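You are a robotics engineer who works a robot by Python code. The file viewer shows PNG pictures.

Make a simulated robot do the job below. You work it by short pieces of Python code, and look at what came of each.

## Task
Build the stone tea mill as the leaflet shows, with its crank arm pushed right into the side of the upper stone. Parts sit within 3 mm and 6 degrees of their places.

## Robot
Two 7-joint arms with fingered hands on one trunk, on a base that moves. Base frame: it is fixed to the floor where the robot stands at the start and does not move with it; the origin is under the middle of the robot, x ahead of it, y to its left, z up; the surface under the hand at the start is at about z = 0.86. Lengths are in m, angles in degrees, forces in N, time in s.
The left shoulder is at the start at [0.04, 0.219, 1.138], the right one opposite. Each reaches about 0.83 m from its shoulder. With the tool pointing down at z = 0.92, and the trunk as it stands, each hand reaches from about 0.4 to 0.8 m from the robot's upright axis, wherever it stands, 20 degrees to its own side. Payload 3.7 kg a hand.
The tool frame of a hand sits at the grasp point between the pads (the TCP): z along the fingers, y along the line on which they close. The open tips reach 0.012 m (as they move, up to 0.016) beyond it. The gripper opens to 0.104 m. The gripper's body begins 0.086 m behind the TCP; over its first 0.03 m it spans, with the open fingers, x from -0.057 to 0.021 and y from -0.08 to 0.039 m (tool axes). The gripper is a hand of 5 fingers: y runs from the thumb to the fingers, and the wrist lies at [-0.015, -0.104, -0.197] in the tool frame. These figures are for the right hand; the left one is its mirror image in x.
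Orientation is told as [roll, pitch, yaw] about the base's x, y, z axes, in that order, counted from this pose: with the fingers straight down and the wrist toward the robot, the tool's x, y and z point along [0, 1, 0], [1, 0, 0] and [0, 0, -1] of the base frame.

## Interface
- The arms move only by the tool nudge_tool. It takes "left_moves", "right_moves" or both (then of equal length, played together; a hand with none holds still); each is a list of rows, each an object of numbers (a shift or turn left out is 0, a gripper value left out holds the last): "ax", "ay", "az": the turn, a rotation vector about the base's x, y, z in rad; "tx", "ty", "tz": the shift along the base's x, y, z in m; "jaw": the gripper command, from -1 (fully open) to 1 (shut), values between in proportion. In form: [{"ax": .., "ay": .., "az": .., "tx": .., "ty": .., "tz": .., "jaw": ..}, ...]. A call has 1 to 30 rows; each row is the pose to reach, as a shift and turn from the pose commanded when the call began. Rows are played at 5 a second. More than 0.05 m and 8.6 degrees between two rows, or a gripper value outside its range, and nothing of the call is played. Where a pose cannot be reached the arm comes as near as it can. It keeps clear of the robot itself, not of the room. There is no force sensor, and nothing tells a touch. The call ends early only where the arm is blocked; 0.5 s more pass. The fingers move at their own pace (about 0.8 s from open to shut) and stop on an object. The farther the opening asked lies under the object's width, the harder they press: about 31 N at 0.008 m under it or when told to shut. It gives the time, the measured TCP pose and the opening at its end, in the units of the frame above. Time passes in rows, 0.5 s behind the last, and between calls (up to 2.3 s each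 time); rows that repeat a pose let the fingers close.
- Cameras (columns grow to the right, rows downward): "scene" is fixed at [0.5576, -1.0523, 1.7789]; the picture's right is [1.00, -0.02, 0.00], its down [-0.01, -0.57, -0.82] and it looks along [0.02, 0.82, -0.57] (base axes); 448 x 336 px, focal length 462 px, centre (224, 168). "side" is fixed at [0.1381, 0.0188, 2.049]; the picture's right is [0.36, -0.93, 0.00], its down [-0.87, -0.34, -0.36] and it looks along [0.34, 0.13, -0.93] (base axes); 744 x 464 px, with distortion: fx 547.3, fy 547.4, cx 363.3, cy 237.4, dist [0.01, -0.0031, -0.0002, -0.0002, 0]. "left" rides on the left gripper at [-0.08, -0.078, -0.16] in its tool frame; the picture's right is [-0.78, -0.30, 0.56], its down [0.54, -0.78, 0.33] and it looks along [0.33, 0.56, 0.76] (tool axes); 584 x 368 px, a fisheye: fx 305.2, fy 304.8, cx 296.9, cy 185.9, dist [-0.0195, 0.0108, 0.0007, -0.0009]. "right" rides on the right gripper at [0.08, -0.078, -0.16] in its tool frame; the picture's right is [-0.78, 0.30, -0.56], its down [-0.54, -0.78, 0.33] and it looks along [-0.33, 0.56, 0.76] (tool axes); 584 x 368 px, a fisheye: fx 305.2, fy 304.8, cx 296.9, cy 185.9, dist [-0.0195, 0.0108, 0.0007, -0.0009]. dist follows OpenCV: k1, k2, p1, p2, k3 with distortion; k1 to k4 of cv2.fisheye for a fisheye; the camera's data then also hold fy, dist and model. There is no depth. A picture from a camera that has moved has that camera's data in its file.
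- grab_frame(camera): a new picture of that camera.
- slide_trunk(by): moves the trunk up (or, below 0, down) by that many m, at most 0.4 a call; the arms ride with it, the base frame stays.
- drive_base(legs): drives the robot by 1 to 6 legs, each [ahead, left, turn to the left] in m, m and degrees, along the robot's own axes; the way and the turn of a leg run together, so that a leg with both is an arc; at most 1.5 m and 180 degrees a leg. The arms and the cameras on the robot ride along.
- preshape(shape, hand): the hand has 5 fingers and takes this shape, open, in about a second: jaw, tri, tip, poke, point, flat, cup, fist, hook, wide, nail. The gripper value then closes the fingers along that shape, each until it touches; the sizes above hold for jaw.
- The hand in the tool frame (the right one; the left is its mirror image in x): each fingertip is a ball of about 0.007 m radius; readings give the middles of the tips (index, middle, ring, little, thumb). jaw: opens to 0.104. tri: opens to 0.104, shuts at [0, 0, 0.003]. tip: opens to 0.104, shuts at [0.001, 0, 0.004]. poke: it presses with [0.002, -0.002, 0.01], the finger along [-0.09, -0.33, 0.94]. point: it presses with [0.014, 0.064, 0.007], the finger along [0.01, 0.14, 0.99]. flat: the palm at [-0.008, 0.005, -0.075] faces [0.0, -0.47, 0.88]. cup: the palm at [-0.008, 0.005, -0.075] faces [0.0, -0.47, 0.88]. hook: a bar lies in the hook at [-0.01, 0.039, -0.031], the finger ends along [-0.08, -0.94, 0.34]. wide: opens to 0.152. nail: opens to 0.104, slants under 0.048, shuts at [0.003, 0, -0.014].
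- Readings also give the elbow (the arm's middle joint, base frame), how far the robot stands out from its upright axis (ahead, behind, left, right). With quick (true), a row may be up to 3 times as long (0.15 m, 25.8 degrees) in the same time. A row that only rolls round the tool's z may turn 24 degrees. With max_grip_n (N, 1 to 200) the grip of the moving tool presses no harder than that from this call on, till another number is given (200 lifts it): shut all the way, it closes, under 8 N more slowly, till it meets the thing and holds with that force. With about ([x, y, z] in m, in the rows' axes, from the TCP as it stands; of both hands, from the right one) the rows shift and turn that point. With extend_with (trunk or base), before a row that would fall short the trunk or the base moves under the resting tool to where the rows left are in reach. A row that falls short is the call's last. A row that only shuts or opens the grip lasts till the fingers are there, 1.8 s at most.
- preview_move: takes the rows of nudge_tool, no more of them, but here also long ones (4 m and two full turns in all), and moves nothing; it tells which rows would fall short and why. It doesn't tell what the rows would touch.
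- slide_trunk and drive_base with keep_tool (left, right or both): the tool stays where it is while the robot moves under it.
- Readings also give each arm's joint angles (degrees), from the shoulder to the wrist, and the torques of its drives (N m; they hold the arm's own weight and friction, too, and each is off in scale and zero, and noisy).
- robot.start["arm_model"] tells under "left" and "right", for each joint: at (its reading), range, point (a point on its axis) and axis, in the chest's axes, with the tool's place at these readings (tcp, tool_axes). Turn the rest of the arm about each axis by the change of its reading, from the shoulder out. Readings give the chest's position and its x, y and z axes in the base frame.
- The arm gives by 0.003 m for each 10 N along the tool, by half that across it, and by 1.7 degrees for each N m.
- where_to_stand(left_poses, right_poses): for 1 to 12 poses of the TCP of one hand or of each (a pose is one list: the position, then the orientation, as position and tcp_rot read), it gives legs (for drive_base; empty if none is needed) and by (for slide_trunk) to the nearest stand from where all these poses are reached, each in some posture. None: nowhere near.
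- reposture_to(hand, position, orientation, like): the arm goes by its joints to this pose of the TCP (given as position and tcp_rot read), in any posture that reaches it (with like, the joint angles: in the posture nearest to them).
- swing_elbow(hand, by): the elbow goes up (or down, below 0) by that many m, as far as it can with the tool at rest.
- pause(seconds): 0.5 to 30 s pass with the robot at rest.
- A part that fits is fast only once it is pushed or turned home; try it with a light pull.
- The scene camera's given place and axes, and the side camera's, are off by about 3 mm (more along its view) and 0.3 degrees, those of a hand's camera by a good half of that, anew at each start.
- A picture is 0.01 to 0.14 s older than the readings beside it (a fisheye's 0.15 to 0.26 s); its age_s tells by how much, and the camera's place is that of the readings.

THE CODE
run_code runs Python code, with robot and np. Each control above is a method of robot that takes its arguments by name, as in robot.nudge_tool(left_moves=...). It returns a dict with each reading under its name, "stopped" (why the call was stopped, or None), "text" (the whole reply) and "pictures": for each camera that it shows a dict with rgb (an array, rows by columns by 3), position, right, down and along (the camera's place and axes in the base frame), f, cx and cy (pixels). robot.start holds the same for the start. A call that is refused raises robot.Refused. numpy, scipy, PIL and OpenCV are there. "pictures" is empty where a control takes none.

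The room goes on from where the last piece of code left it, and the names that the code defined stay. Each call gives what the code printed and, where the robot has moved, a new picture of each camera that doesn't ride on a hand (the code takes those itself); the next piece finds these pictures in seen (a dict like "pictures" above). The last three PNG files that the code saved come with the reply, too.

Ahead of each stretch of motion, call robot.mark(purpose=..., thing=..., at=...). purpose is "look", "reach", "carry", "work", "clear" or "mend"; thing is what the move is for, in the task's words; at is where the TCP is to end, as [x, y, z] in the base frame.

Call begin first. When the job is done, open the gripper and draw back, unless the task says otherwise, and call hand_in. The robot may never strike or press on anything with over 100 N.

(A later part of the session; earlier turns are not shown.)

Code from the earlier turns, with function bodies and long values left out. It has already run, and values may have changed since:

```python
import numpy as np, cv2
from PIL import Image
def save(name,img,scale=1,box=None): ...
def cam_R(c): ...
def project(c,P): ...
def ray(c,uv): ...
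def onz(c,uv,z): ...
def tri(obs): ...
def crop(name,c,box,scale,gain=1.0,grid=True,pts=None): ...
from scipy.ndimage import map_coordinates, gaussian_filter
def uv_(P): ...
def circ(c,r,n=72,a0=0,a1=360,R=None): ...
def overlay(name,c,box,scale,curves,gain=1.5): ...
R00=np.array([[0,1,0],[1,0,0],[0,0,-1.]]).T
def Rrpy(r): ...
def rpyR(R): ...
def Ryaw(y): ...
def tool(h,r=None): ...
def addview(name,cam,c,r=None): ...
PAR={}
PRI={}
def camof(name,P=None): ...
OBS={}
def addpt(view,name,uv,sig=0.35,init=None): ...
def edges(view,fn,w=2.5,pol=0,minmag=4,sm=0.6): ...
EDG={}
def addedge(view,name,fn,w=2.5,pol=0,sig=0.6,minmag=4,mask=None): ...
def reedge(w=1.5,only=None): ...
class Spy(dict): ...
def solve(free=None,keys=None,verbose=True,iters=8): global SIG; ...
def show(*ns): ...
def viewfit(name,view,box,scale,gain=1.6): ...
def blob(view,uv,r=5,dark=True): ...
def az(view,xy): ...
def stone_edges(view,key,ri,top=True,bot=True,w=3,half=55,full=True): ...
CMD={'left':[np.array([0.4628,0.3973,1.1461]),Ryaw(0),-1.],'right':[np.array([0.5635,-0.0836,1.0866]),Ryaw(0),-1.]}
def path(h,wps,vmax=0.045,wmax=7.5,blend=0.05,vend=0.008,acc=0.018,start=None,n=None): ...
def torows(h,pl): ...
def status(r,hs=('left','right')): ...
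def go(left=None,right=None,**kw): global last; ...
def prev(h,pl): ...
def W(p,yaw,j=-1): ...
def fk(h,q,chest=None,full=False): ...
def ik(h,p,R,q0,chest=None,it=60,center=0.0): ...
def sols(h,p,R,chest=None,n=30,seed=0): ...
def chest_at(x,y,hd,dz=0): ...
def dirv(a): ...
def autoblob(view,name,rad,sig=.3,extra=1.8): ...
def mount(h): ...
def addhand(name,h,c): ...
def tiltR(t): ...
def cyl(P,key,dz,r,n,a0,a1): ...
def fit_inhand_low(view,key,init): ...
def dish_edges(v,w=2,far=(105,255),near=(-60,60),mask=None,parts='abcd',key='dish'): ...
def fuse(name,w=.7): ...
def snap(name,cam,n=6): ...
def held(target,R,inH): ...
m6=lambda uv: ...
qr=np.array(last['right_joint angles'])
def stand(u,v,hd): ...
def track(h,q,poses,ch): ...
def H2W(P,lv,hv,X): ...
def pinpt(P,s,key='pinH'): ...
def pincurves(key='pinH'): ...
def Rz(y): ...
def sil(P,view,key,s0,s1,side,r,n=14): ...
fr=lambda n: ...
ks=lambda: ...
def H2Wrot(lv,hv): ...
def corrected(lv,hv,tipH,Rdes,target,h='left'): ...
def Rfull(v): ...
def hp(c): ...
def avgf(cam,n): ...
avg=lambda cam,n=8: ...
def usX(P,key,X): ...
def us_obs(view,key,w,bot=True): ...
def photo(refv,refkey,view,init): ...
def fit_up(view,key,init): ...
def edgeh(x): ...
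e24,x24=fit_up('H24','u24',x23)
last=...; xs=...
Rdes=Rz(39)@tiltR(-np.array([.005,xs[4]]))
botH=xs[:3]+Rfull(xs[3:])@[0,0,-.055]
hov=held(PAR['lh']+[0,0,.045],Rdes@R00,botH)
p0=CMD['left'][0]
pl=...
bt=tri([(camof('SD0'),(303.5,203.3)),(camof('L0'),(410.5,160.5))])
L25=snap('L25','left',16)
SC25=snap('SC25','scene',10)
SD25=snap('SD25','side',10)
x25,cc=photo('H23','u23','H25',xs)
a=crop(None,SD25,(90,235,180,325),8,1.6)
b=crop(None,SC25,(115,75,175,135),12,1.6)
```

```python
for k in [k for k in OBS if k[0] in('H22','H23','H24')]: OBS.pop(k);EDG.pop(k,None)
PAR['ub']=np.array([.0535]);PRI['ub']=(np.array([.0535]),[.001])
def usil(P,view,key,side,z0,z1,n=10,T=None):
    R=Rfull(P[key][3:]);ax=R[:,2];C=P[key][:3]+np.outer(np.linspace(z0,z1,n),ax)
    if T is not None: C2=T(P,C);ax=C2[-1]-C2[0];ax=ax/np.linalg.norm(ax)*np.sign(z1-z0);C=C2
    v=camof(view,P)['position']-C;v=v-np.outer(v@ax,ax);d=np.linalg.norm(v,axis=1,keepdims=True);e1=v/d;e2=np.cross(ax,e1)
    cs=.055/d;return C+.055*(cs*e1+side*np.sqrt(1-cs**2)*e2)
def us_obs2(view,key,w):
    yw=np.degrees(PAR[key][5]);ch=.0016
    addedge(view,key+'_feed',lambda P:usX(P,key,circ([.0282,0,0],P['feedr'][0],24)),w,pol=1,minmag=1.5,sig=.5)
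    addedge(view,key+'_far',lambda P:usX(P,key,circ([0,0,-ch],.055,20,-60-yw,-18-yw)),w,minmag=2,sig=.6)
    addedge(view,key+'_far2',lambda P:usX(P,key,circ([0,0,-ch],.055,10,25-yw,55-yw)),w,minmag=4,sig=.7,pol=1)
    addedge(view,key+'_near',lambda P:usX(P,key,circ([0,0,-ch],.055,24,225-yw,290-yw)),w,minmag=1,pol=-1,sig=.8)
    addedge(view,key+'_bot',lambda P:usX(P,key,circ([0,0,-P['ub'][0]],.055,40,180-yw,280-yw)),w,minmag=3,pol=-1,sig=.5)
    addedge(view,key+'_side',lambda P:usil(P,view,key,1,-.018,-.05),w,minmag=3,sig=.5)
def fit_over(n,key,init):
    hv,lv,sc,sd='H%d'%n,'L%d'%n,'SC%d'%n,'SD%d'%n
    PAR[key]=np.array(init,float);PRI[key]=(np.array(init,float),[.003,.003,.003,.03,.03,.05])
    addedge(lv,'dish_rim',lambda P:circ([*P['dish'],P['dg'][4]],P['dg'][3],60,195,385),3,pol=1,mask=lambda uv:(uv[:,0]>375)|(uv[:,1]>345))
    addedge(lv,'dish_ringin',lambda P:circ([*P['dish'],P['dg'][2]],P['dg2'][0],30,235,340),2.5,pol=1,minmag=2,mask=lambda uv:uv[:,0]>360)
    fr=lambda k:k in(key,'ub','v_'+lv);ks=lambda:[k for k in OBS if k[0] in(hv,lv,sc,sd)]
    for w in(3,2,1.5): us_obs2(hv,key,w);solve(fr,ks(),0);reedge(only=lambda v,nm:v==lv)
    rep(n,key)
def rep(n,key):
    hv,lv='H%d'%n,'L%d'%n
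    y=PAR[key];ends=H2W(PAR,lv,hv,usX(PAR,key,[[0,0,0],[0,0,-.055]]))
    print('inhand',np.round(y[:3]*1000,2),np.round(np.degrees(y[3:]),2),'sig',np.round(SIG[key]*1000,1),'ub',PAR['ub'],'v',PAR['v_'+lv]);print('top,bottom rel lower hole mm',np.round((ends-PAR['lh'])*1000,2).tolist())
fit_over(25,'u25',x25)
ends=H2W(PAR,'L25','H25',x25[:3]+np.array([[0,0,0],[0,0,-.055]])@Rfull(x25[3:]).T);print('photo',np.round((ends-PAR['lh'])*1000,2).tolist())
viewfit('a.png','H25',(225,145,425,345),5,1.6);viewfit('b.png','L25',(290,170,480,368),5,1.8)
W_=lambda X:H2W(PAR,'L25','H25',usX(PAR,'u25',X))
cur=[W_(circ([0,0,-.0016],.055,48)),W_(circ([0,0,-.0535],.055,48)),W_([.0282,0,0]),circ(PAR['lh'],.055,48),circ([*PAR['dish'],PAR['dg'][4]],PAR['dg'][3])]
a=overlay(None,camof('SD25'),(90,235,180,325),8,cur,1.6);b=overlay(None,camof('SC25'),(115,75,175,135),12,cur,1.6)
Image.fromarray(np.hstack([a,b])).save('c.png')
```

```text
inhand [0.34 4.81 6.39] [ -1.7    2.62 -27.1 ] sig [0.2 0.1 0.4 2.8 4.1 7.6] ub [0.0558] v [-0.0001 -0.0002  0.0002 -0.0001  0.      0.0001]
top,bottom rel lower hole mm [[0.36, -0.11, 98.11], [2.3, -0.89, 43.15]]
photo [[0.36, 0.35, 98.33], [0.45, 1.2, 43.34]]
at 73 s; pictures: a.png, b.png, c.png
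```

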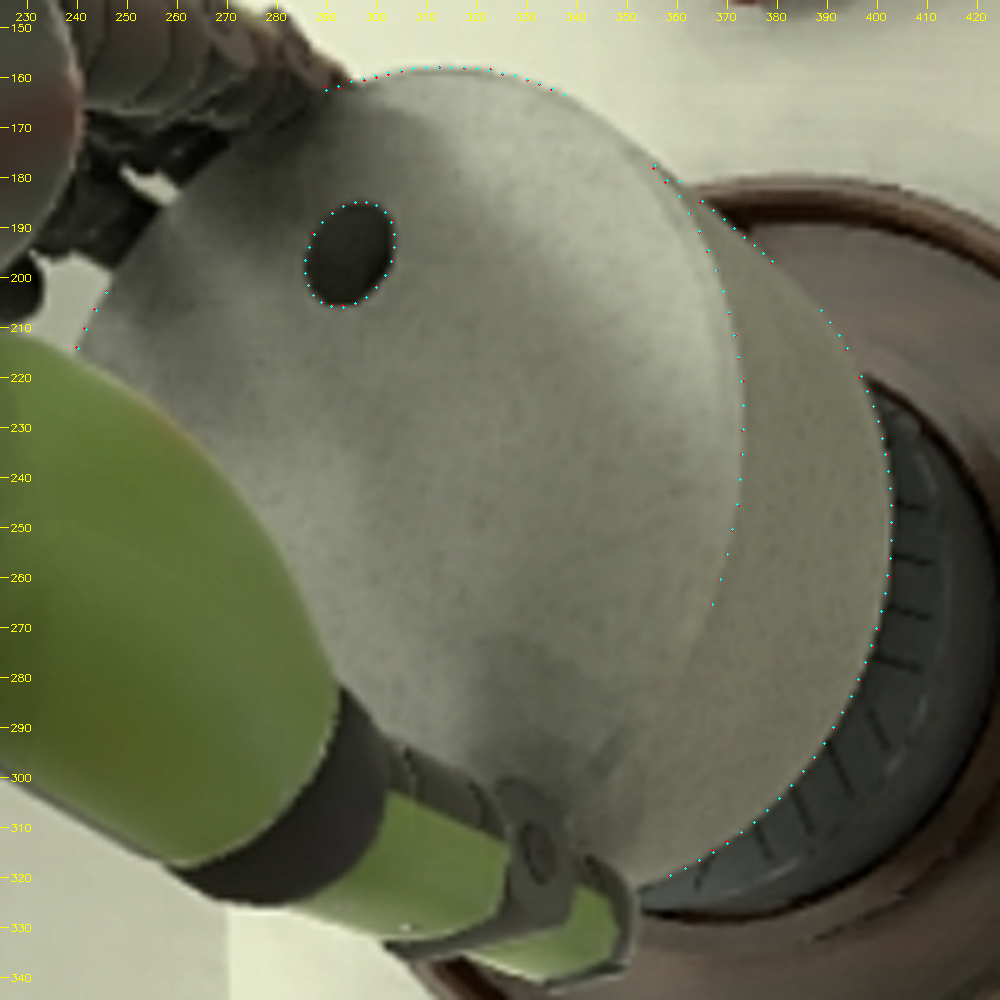

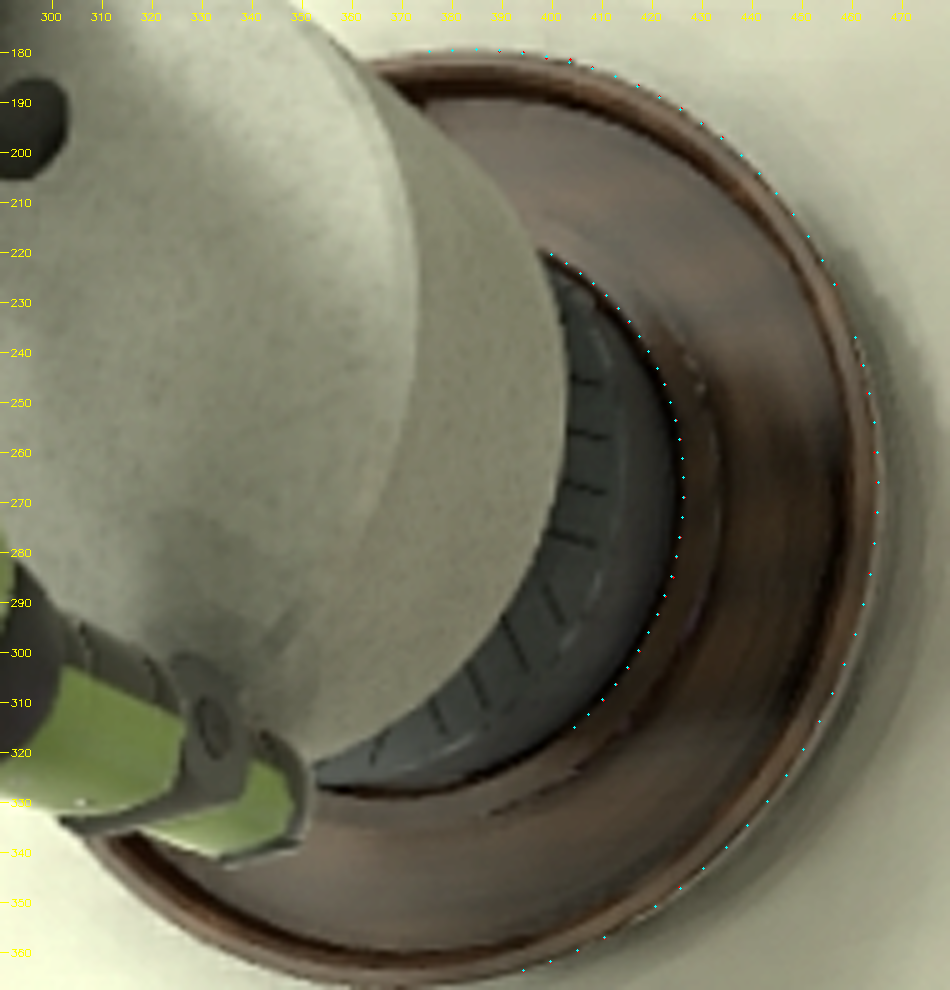

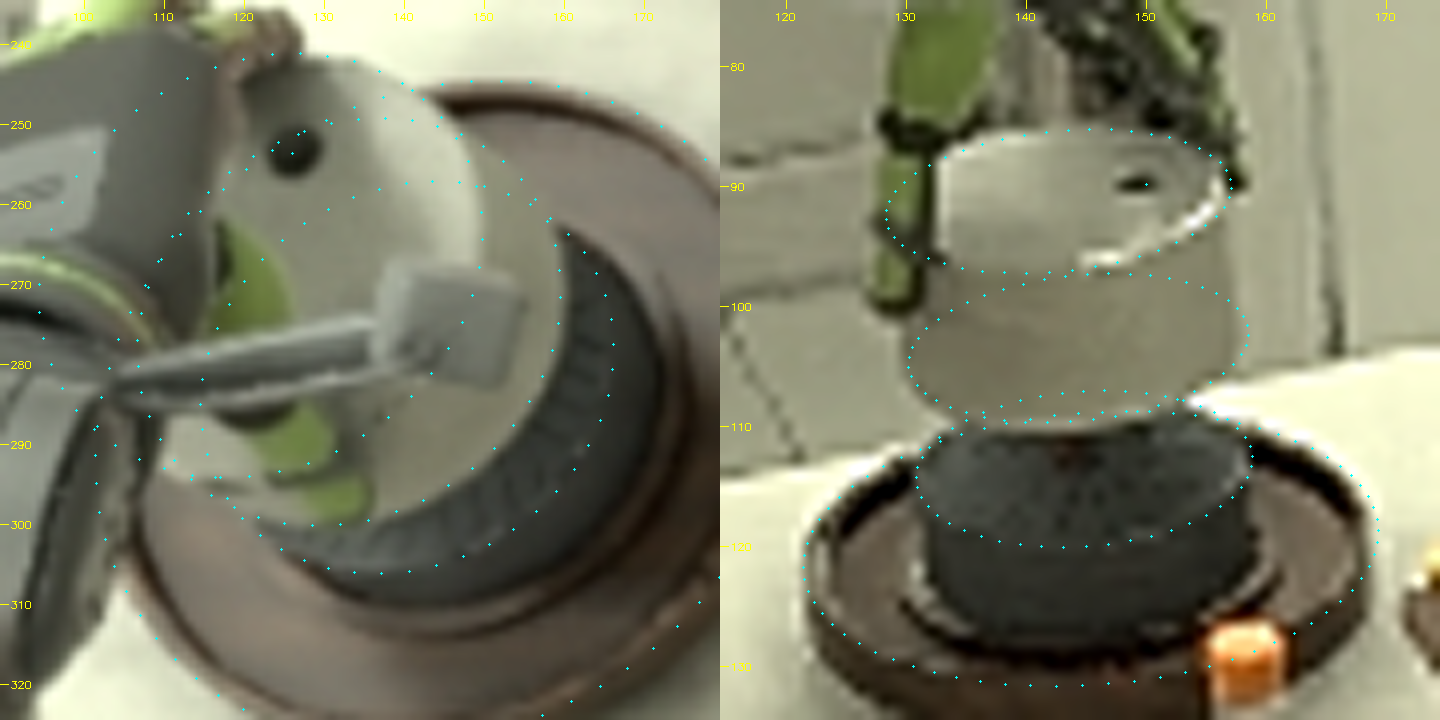

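```python
show('lowhole','zt','feed','us','lh','dg')
ims=[]
for v,box,s in (('L3',(240,20,320,150),7),('L19',(370,200,450,330),7)):
    a=az(v,PAR['us']);ims.append(overlay(None,camof(v),box,s,[circ([*PAR['us'][:2],PAR['feed'][2]-h],.055,9,a-60,a+60) for h in(.0016,.053,.058)],2.2))
yw=np.degrees(PAR['u21'][5])
ims.append(overlay(None,camof('H21'),(340,190,420,320),7,[usX(PAR,'u21',circ([0,0,-h],.055,9,190-yw,280-yw)) for h in(.0016,.053,.058)],2.2))
Image.fromarray(np.hstack(ims)).save('a.png')
for v in('L3','L19','L1','R0','SC0'):
    a=az(v,PAR['us']);c=camof(v);hs=np.arange(.047,.066,.001);g=c['rgb'].astype(float).mean(2)
    pr=[map_coordinates(g,project(c,circ([*PAR['us'][:2],PAR['feed'][2]-h],.055,30,a-25,a+25)).T[::-1],order=1).mean() for h in hs]
    print(v,np.round(pr,1))
c=camof('H21');g=c['rgb'].astype(float).mean(2);print('H21',np.round([map_coordinates(g,project(c,usX(PAR,'u21',circ([0,0,-h],.055,30,200-yw,250-yw))).T[::-1],order=1).mean() for h in hs],1));print(np.round(hs*1000))
x,cc=photo('H21','u21','H25',x25);print(np.round(x[:3]*1000,2),np.round(np.degrees(x[3:]),2),cc)
```

```text
lowhole [0.4447 0.1036 0.8997] +- [0.]
zt [0.8602] +- [0.]
feed [0.6535 0.1702 0.9149] +- [0.]
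us [0.6297 0.1551 0.9131] +- [0.]
lh [0.2777 0.591  0.9124] +- [0.]
dg [0.0569 0.8696 0.8786 0.095  0.8835] +- [0.]
L3 [35.  35.2 35.3 35.4 35.4 34.6 33.2 32.  34.9 42.2 48.9 52.1 54.3 56.3 58.3 60.1 61.7 63.2 64.6 65.7]
L19 [45.7 45.2 44.7 44.1 43.5 42.9 42.3 41.7 41.1 40.5 39.9 39.4 38.8 38.1 37.4 36.9 36.5 36.3 36.2 36.3]
L1 [54.2 53.7 53.3 53.3 53.7 54.7 56.3 58.4 61.  63.6 66.1 68.2 69.9 71.1 72.2 73.2 74.2 75.1 76.  76.9]
R0 [54.5 53.5 52.6 51.8 51.1 50.7 50.7 50.9 51.4 52.3 53.4 54.6 55.9 57.2 58.6 60.1 61.5 62.9 64.2 65.3]
SC0 [41.1 39.6 38.3 37.  35.7 34.9 36.6 40.1 44.6 49.7 53.9 56.8 59.1 60.9 61.6 62.2 62.5 62.7 63.4 64.5]
H21 [42.  41.2 40.4 39.6 38.8 38.1 37.4 36.8 36.2 35.6 35.1 35.1 35.4 35.9 36.5 37.2 37.9 38.6 39.4 40.3]
[47. 48. 49. 50. 51. 52. 53. 54. 55. 56. 57. 58. 59. 60. 61. 62. 63. 64. 65. 66.]
[0.62 5.12 6.26] [ -0.03   2.58 -27.02] 0.420057768741318
at 73 s; pictures: a.png
```

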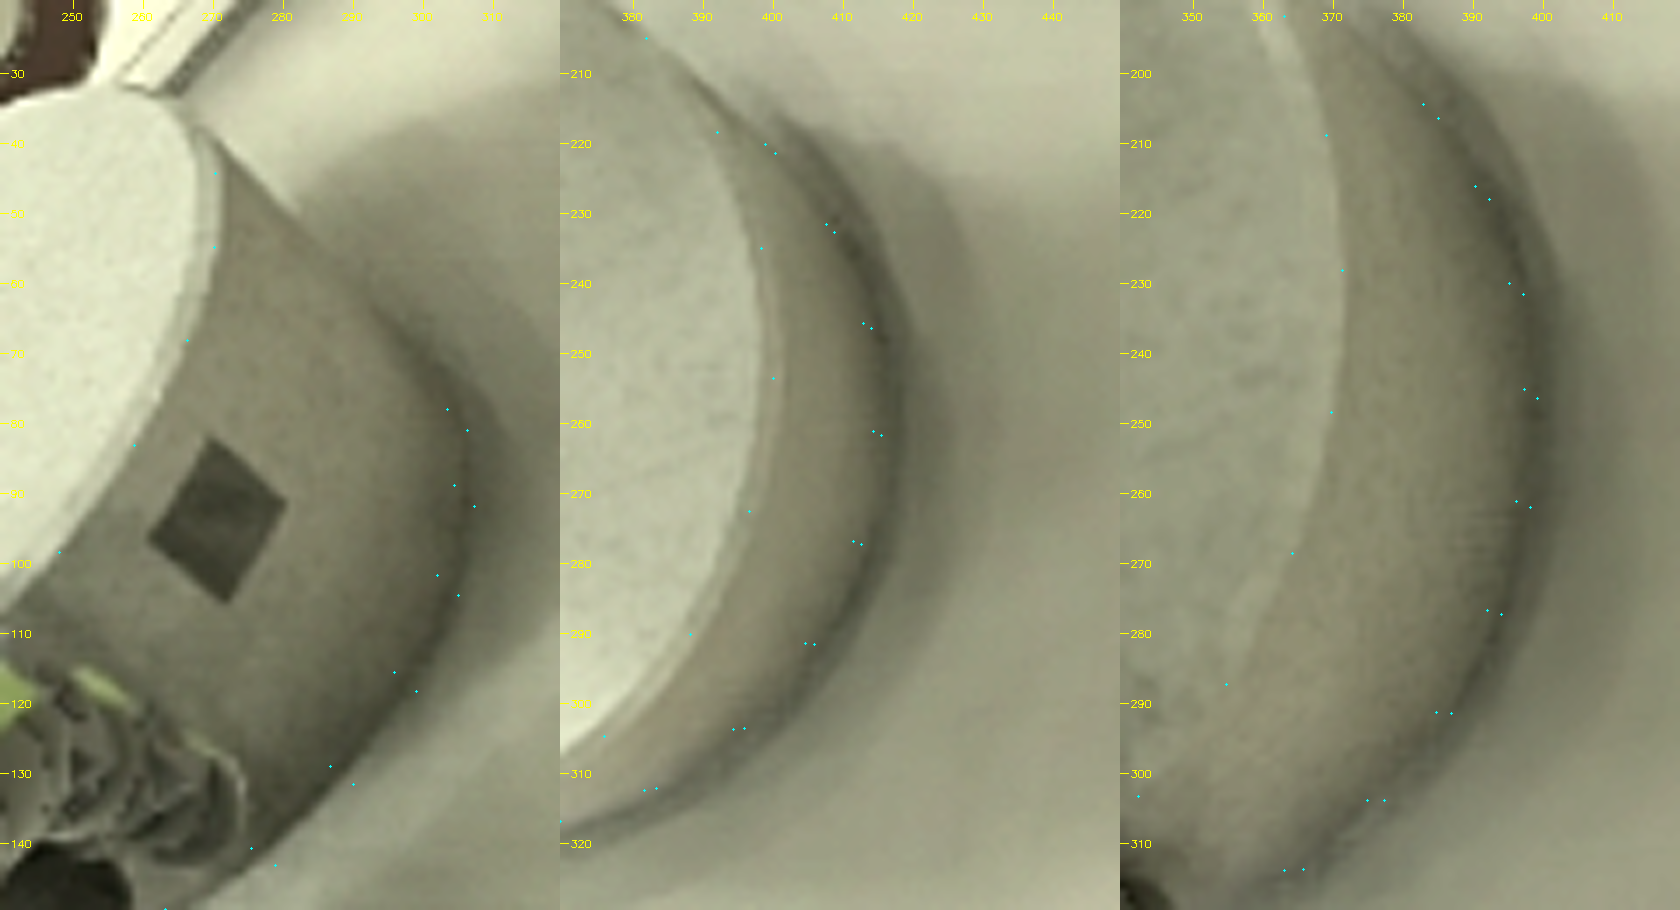

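```python
PRI['ub']=(np.array([.0556]),[.0006]);CH=.0021
def us_obs2(view,key,w):
    yw=np.degrees(PAR[key][5]);ch=CH
    addedge(view,key+'_feed',lambda P:usX(P,key,circ([.0282,0,0],P['feedr'][0],24)),w,pol=1,minmag=1.5,sig=.6)
    addedge(view,key+'_far',lambda P:usX(P,key,circ([0,0,-ch],P['ur'][0],20,-60-yw,-18-yw)),w,minmag=2,sig=.8)
    addedge(view,key+'_far2',lambda P:usX(P,key,circ([0,0,-ch],P['ur'][0],10,25-yw,55-yw)),w,minmag=4,sig=.7,pol=1)
    addedge(view,key+'_near',lambda P:usX(P,key,circ([0,0,-ch],P['ur'][0],24,225-yw,290-yw)),w,minmag=1,pol=-1,sig=1.2)
    addedge(view,key+'_bot',lambda P:usX(P,key,circ([0,0,-P['ub'][0]],P['ur'][0],40,180-yw,280-yw)),w,minmag=3,pol=-1,sig=.8)
    addedge(view,key+'_side',lambda P:usil(P,view,key,1,-.018,-.05),w,minmag=3,sig=.6)
PAR['ur']=np.array([.055]);PRI['ur']=(np.array([.055]),[.0003])
def lsil(P,view,side,z0,z1,n=8):
    P2={'k':np.r_[P['lh'],0,0,0]};C=P['lh']+np.outer(np.linspace(z0,z1,n),[0,0,1]);v=camof(view,P)['position']-C;v[:,2]=0
    d=np.linalg.norm(v,axis=1,keepdims=True);e1=v/d;e2=np.cross([0,0,1],e1);cs=.055/d;return C+.055*(cs*e1+side*np.sqrt(1-cs**2)*e2)
def fixed_obs(n,key,w=1.5):
    hv,lv,sc,sd='H%d'%n,'L%d'%n,'SC%d'%n,'SD%d'%n
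    for v in(sc,sd):
        if 'v_'+v not in PAR: PAR['v_'+v]=np.zeros(6);PRI['v_'+v]=(np.zeros(6),[.002,.002,1e-5,1e-5,1e-5,1e-5])
    T=lambda P,X:H2W(P,lv,hv,X);Wd=lambda P,X:T(P,usX(P,key,X))
    yw=np.degrees(PAR[key][5])+rpyR(H2Wrot(lv,hv)@R00)[2]
    a=az(sc,PAR['lh'])
    addedge(sc,'uR',lambda P:usil(P,sc,key,1,-.012,-.052,10,T),w,sig=.35,pol=1)
    addedge(sc,'uL',lambda P:usil(P,sc,key,-1,-.036,-.052,5,T),w,sig=.35,pol=1)
    addedge(sc,'uB',lambda P:Wd(P,circ([0,0,-P['ub'][0]],.055,16,a-45-yw,a+35-yw)),w,sig=.45,pol=-1)
    addedge(sc,'lR',lambda P:lsil(P,sc,1,-.008,-.025),w,sig=.35,pol=1)
    addedge(sc,'lL',lambda P:lsil(P,sc,-1,-.008,-.025),w,sig=.35,pol=1)
    addedge(sc,'dish_rim',lambda P:circ([*P['dish'],P['dg'][4]],P['dg'][3],14,a+75,a+130),w,sig=.5,pol=1)
    addedge(sc,'dish_rim2',lambda P:circ([*P['dish'],P['dg'][4]],P['dg'][3],14,a-130,a-75),w,sig=.5,pol=1)
    addedge(sc,'dish_bot',lambda P:circ([*P['dish'],P['zt'][0]+.0005],P['dg'][3],14,a-50,a+15),w,sig=.6,pol=1)
    OBS[(sc,'uf')]=(sc,lambda P:Wd(P,[.0282,0,0]),np.array([blob(sc,project(camof(sc),Wd(PAR,[.0282,0,0]))[0],2.3)]),None,.3)
    a=az(sd,PAR['lh'])
    addedge(sd,'uB',lambda P:Wd(P,circ([0,0,-P['ub'][0]],.055,24,a-40-yw,a+60-yw)),w,sig=.4,pol=-1)
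    addedge(sd,'uT',lambda P:Wd(P,circ([0,0,-CH],.055,10,a+100-yw,a+140-yw)),w,sig=.5,pol=1)
    addedge(sd,'dish_ringin',lambda P:circ([*P['dish'],P['dg'][2]],P['dg2'][0],30,a-55,a+70),w,sig=.6,pol=1,minmag=2)
    addedge(sd,'dish_rimfar',lambda P:circ([*P['dish'],P['dg'][4]],P['dg'][3],20,a+70,a+130),w,sig=.4,pol=1)
    addedge(sd,'dish_rimfar2',lambda P:circ([*P['dish'],P['dg'][4]],P['dg'][3],10,a-90,a-65),w,sig=.5,pol=1)
    OBS[(sd,'uf')]=(sd,lambda P:Wd(P,[.0282,0,0]),np.array([blob(sd,project(camof(sd),Wd(PAR,[.0282,0,0]))[0],4.5)]),None,.2)
def fit_all(n,key,vb=0):
    hv,lv,sc,sd='H%d'%n,'L%d'%n,'SC%d'%n,'SD%d'%n
    fr=lambda k:k in(key,'ub','ur','v_'+lv,'v_'+sc,'v_'+sd);ks=lambda:[k for k in OBS if k[0] in(hv,lv,sc,sd)]
    for i in range(3): us_obs2(hv,key,1.5);fixed_obs(n,key);solve(fr,ks(),vb if i==2 else 0)
    rep(n,key);print(PAR['ur'],PAR['v_'+sc],PAR['v_'+sd])
fr=lambda k:k in('u25','ub','ur','v_L25');ks=lambda:[k for k in OBS if k[0] in('H25','L25')]
us_obs2('H25','u25',1.5);solve(fr,ks(),0);rep(25,'u25');print(PAR['ur'])
fit_all(25,'u25',2)
a=viewfit(None,'SD25',(90,235,200,335),8,1.6);b=viewfit(None,'SC25',(115,75,175,141),12,1.6)
Image.fromarray(np.hstack([a[:792],b])).save('c.png')
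```

```text
inhand [0.2  4.88 6.89] [ -1.78   2.49 -27.95] sig [0.3 0.2 0.5 3.7 5.1 9.2] ub [0.056] v [-0.0001 -0.0002  0.0002 -0.      0.      0.0001]
top,bottom rel lower hole mm [[0.2, -0.14, 98.54], [2.28, -0.9, 43.58]]
[0.055]
  res ('L25', 'dish_rim') 47 0.14
  res ('L25', 'dish_ringin') 30 0.12
  res ('H25', 'u25_feed') 24 0.14
  res ('H25', 'u25_far') 20 0.18
  res ('H25', 'u25_far2') 4 0.57
  res ('H25', 'u25_near') 21 0.2
  res ('H25', 'u25_bot') 39 0.12
  res ('H25', 'u25_side') 10 0.14
  res ('SC25', 'uB') 16 0.16
  res ('SC25', 'lR') 7 0.08
  res ('SC25', 'lL') 8 0.57
  res ('SC25', 'dish_rim') 14 1.69
  res ('SC25', 'dish_rim2') 14 1.52
  res ('SC25', 'dish_bot') 14 0.2
  res ('SC25', 'uf') 2 [0.15 0.6 ]
  res ('SD25', 'uB') 24 0.06
  res ('SD25', 'uT') 9 0.3
  res ('SD25', 'dish_ringin') 29 0.17
  res ('SD25', 'dish_rimfar') 20 0.16
  res ('SD25', 'dish_rimfar2') 10 0.25
  res ('SD25', 'uf') 2 [0.1  0.83]
  res ('SC25', 'uR') 10 0.23
inhand [0.38 4.87 6.53] [ -1.65   2.38 -27.5 ] sig [0.3 0.2 0.5 3.5 4.8 8.5] ub [0.0567] v [ 0.     -0.0004 -0.0001  0.0001  0.0001  0.0003]
top,bottom rel lower hole mm [[0.35, -0.02, 98.01], [2.45, -0.61, 43.05]]
[0.055] [ 0.0012  0.0011  0.      0.     -0.      0.    ] [ 0.0002 -0.0001 -0.     -0.      0.     -0.    ]
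at 73 s; pictures: c.png
```

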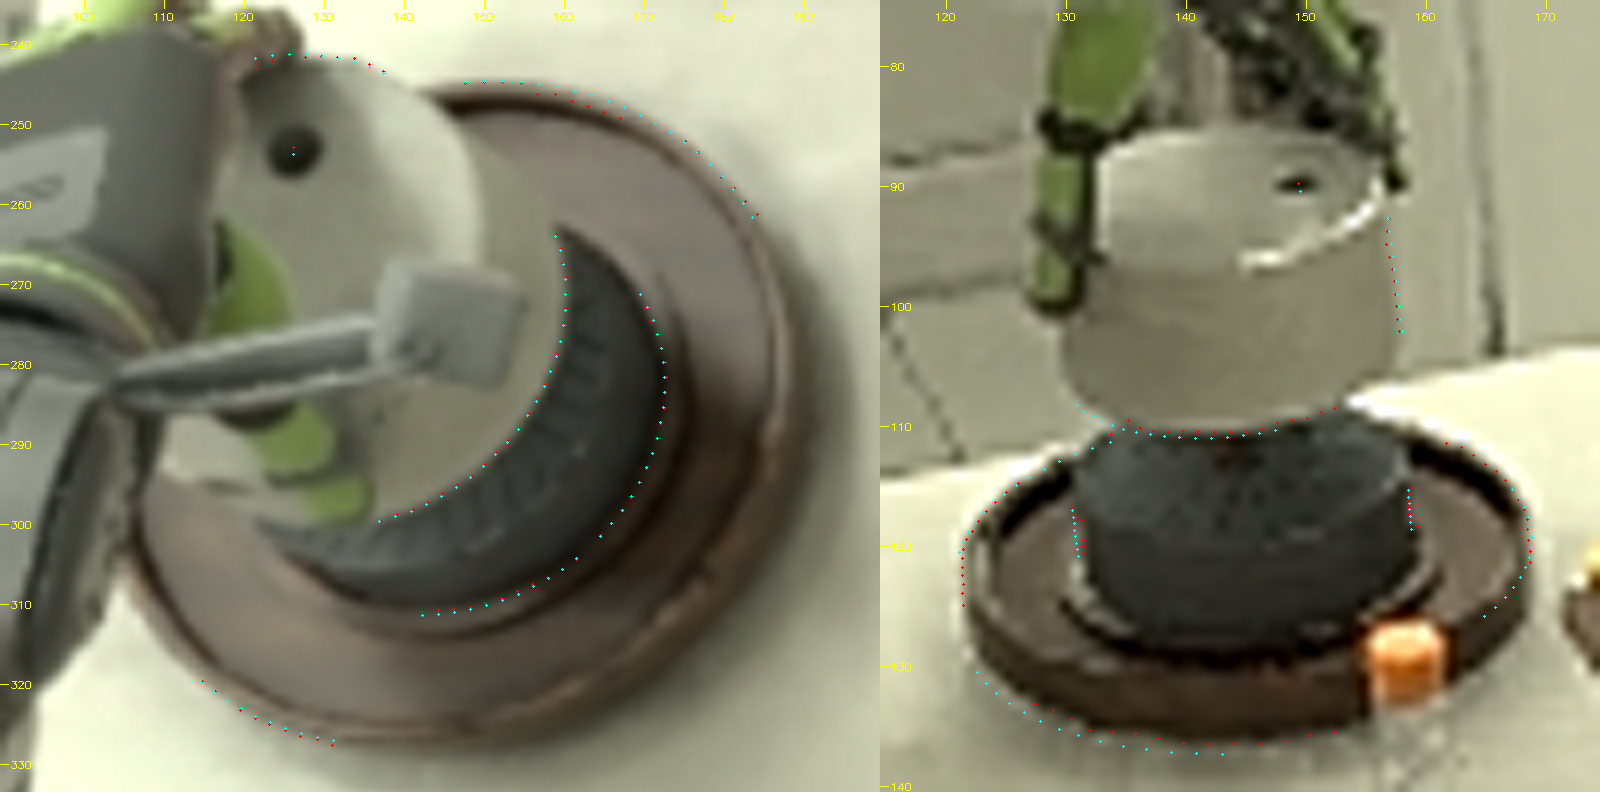

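```python
y=PAR['u25'].copy();y[3]=np.radians(-1.15);y[4]=np.radians(2.5)
botH=y[:3]+Rfull(y[3:])@[0,0,-.056]
print('now',(H2W(PAR,'L25','H25',botH)[0]-PAR['lh'])*1000)
Rdes=Rz(39)@tiltR(-y[3:5])
p1,R1=corrected('L25','H25',botH,Rdes,PAR['lh']+[-.0002,.0005,.032]);print(p1-CMD['left'][0],rpyR(R1))
pl=path('left',[(p1,R1)],vmax=.005,vend=.003,acc=.003)+[(p1+[0,0,dz],R1,1.) for dz in(-.002,-.004,-.006,-.008,-.010,-.012)]
go(left=pl);print(last['left_fingertips'])
L26=snap('L26','left',12);addhand('H26','left',L26);SC26=snap('SC26','scene',8);SD26=snap('SD26','side',8)
x26,cc=photo('H25','u25','H26',PAR['u25']);print(np.round(x26[:3]*1000,2),np.round(np.degrees(x26[3:]),2),round(cc,2),edgeh(x26))
fit_over(26,'u26',x26)
a=crop(None,L25,(220,130,440,350),3,1.6);b=crop(None,L26,(220,130,440,350),3,1.6);c=crop(None,SC26,(115,80,170,135),12,1.6)
Image.fromarray(np.hstack([a,b,c])).save('a.png')
```

```text
now [ 2.0925 -0.3162 42.0344]
[-0.0008  0.0006 -0.0101] [ 1.0696 -2.5736 39.0073]
t 75.2 stopped: None
left [0.2801 0.5866 0.9824] [0.9, -2.5, 39.0] gap 0.0992 err mm [ 0.1 -1.9  0.2] deg [-0.2 -0.  -0. ]
   q [134.9, 122.9, -105.3, 120.6, 57.5, -88.8, 30.5] tau [3.34, -12.16, 9.07, 2.27, -1.36, 2.3, 0.21] elbow [-0.0665, 0.4964, 1.0251]
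[[-0.0058, 0.0599, 0.0013], [0.0111, 0.0581, 0.0043], [0.027, 0.0547, 0.0006], [0.0438, 0.0512, -0.016], [-0.0011, -0.0606, 0.0014]]
[0.4  4.87 6.56] [ -1.16   2.39 -27.43] 0.86 [4.2 8.7]
inhand [0.17 4.81 6.91] [ -1.77   2.45 -27.93] sig [0.3 0.1 0.4 3.6 5.1 9.1] ub [0.056] v [-0.0003 -0.0002  0.0002 -0.      0.0001  0.0002]
top,bottom rel lower hole mm [[-0.83, -0.31, 76.75], [-0.29, -0.94, 21.75]]
at 75 s; pictures: scene, side, a.png
```

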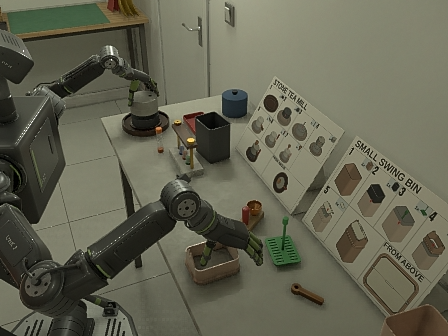

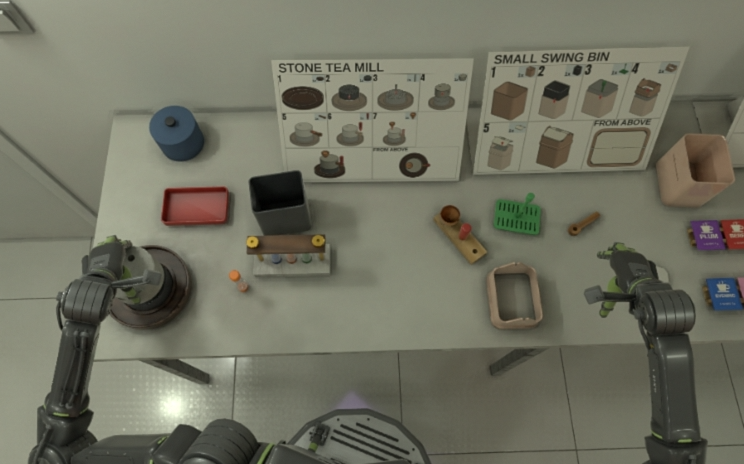

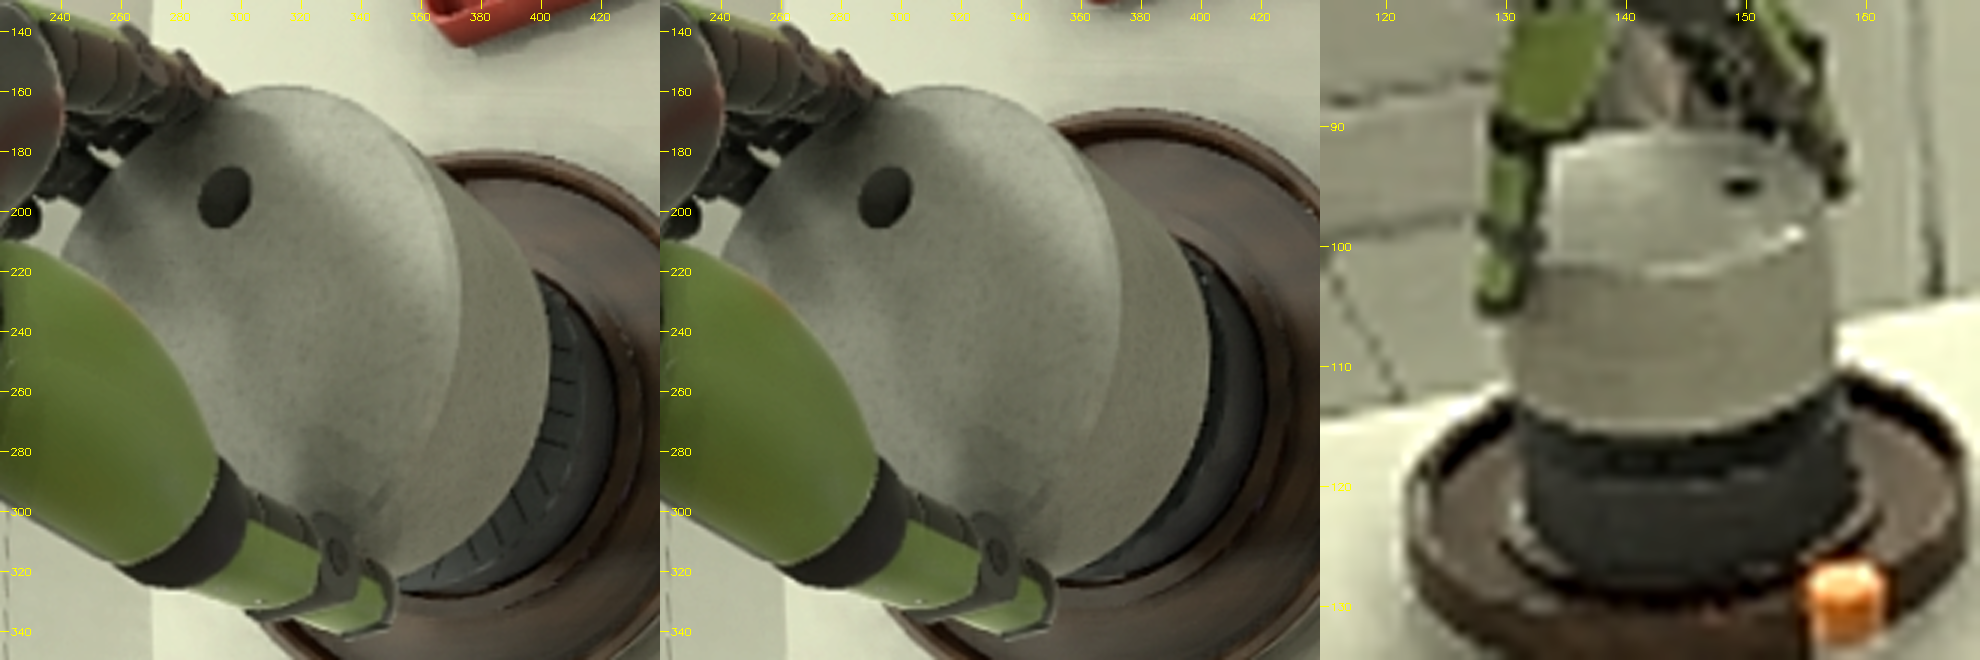

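```python
p1=CMD['left'][0].copy()
pl=[(p1+[0.0001,.0007*min(1,-dz/.005),dz],R1,1.) for dz in(-.002,-.005,-.009,-.013,-.016,-.018,-.020,-.0215,-.0225)]
go(left=pl);print(last['left_fingertips'])
L27=snap('L27','left',12);addhand('H27','left',L27);SC27=snap('SC27','scene',8);SD27=snap('SD27','side',8)
fit_over(27,'u27',PAR['u26'])
b=crop(None,L27,(220,130,440,350),4,1.6);c=crop(None,SC27,(115,80,170,135),16,1.6)
Image.fromarray(np.hstack([b,c])).save('a.png')
```

```text
t 77.1 stopped: None
left [0.2814 0.5888 0.9639] [0.9, -2.6, 38.8] gap 0.0992 err mm [ 1.3 -0.4  4.2] deg [-0.1 -0.1 -0.2]
   q [135.1, 124.6, -108.3, 120.4, 55.6, -86.1, 30.2] tau [0.93, -10.11, 6.36, 1.77, -0.96, 1.67, 0.19] elbow [-0.071, 0.4882, 1.0206]
[[-0.0058, 0.0599, 0.0013], [0.0111, 0.0581, 0.0043], [0.027, 0.0547, 0.0006], [0.0438, 0.0512, -0.016], [-0.0011, -0.0606, 0.0014]]
inhand [0.17 4.84 7.06] [ -1.26   2.54 -28.05] sig [0.3 0.1 0.4 4.1 5.2 9. ] ub [0.0558] v [-0.0007  0.0003  0.0001  0.0001  0.0003 -0.0005]
top,bottom rel lower hole mm [[0.06, 0.69, 58.55], [0.3, 0.42, 3.55]]
at 77 s; pictures: scene, side, a.png
```

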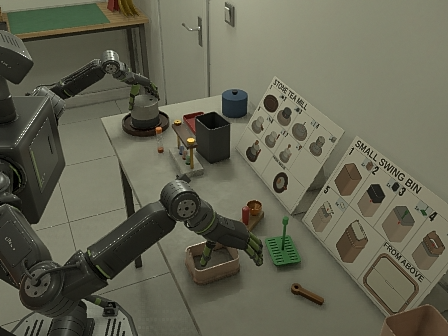

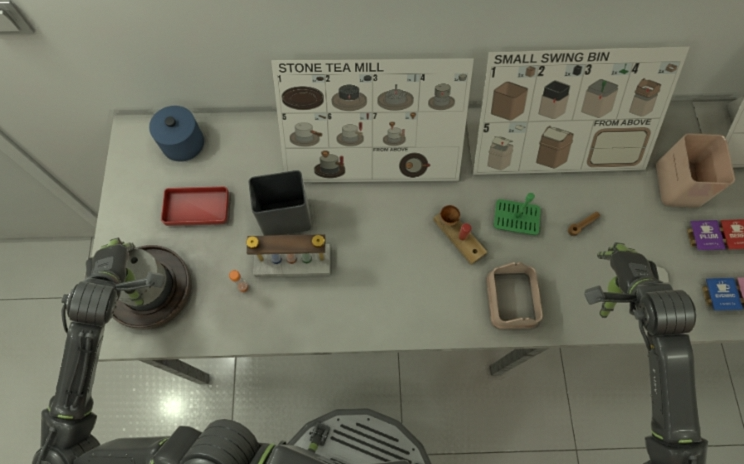

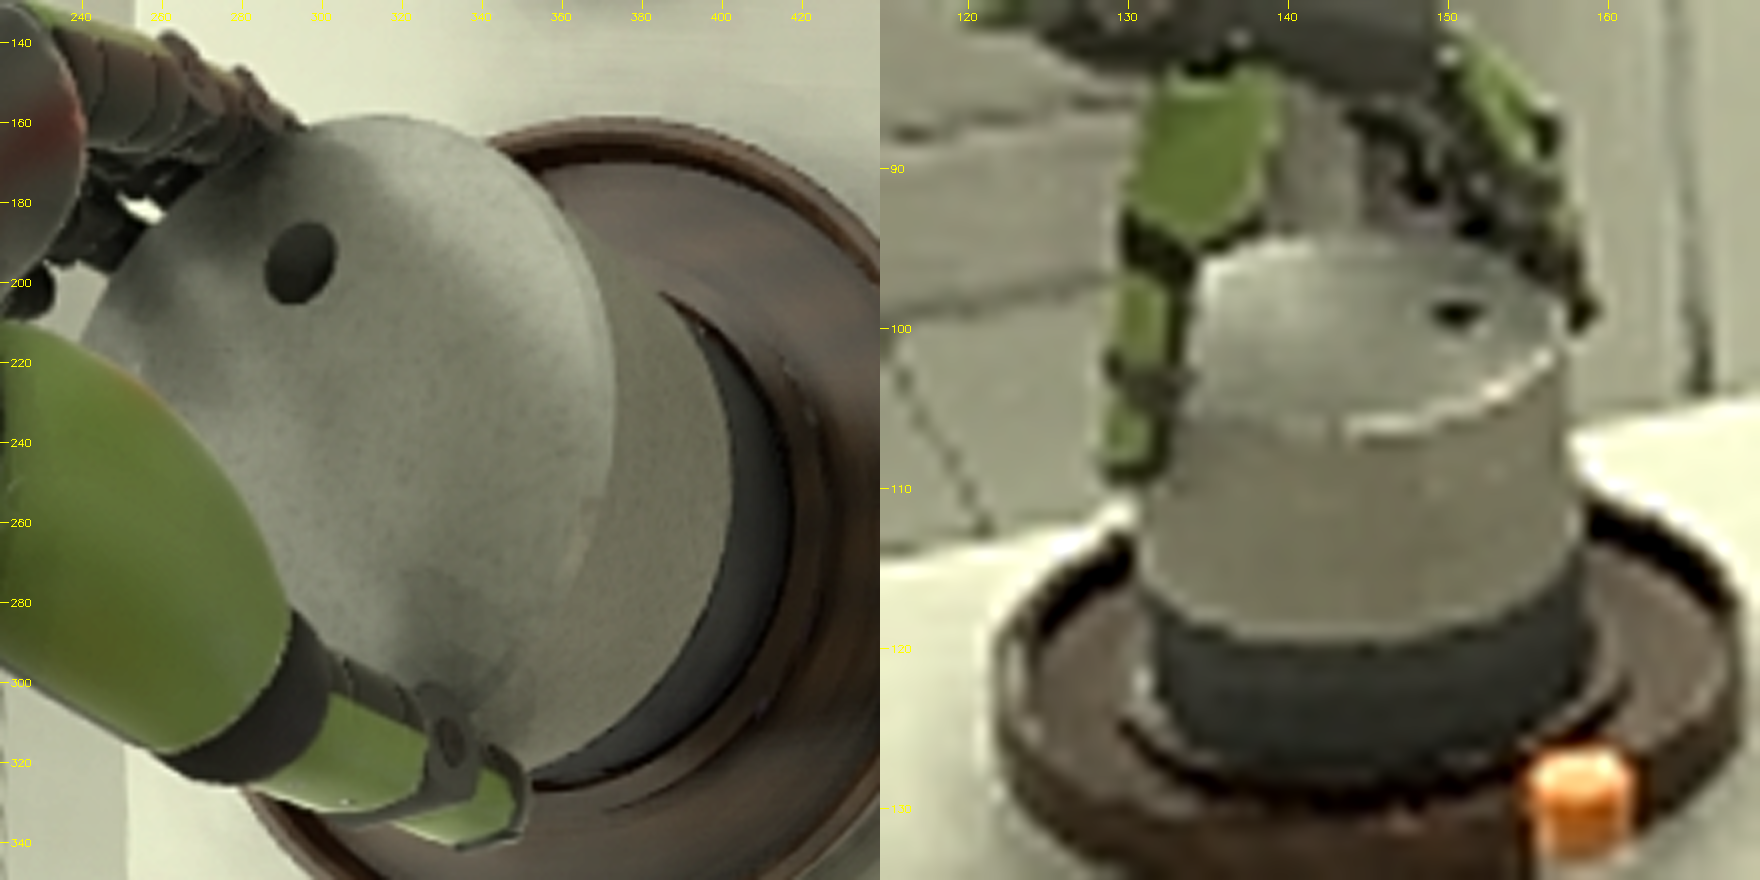

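```python
robot.mark(purpose='clear',thing='upper stone',at=[.40,.32,1.10])
p0=CMD['left'][0].copy()
pl=[(p0,R1,-.9)]+path('left',[(p0+[0,0,.04],None,-.9),(p0+[-.003,-.015,.085],Ryaw(25),-.9)],start=[p0,R1,-.9],vmax=.03,acc=.012)
go(left=pl)
L28=snap('L28','left',12);SC28=snap('SC28','scene',8);SD28=snap('SD28','side',8)
save('l.png',np.clip(L28['rgb']*1.6,0,255).astype(np.uint8),2)
for u,v,hd in ((-.41,0,22.6),(-.44,0,22.6),(-.44,.02,22.6),(-.42,.02,35)):
    print(u,v,hd,track('right',qr,[([.775,-.277,1.08],Ryaw(53.5)),([.775,-.277,.869],Ryaw(53.5))],stand(u,v,hd)))
```

```text
t 80.6 stopped: None
left [0.2773 0.5738 1.0448] [0.1, 0.1, 25.0] gap 0.1434 err mm [ 0.2 -0.4  0.1] deg [ 0.   0.1 -0. ]
   q [138.0, 116.0, -96.0, 114.2, 72.2, -97.6, 16.5] tau [1.07, -8.76, 4.61, 0.9, -0.12, 0.74, 0.08] elbow [-0.042, 0.5126, 1.0469]
-0.41 0 22.6 [(array([ 103.,   35.,  -85.,   76.,  -90.,   69., -168.]), np.float64(0.0), array([ 0.59, -0.62,  1.2 ])), (array([  87.,   37.,  -99.,   81., -102.,   44., -161.]), np.float64(0.0), array([ 0.59, -0.63,  1.12]))]
-0.44 0 22.6 [(array([ 103.,   31.,  -86.,   75.,  -91.,   68., -165.]), np.float64(0.0), array([ 0.6 , -0.63,  1.2 ])), (array([  88.,   33., -100.,   80., -104.,   44., -156.]), np.float64(0.0), array([ 0.61, -0.63,  1.12]))]
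-0.44 0.02 22.6 [(array([ 104.,   34.,  -86.,   82.,  -92.,   68., -161.]), np.float64(0.0), array([ 0.62, -0.63,  1.21])), (array([  89.,   36., -101.,   86., -107.,   44., -151.]), np.float64(0.0), array([ 0.62, -0.64,  1.13]))]
-0.42 0.02 35 [(array([ 105.,   56.,  -85.,   95.,  -94.,   72., -157.]), np.float64(0.0), array([ 0.64, -0.64,  1.19])), (array([  85.,   58.,  -97.,   99., -113.,   46., -148.]), np.float64(0.0), array([ 0.64, -0.65,  1.12]))]
at 81 s; pictures: scene, side, l.png
```

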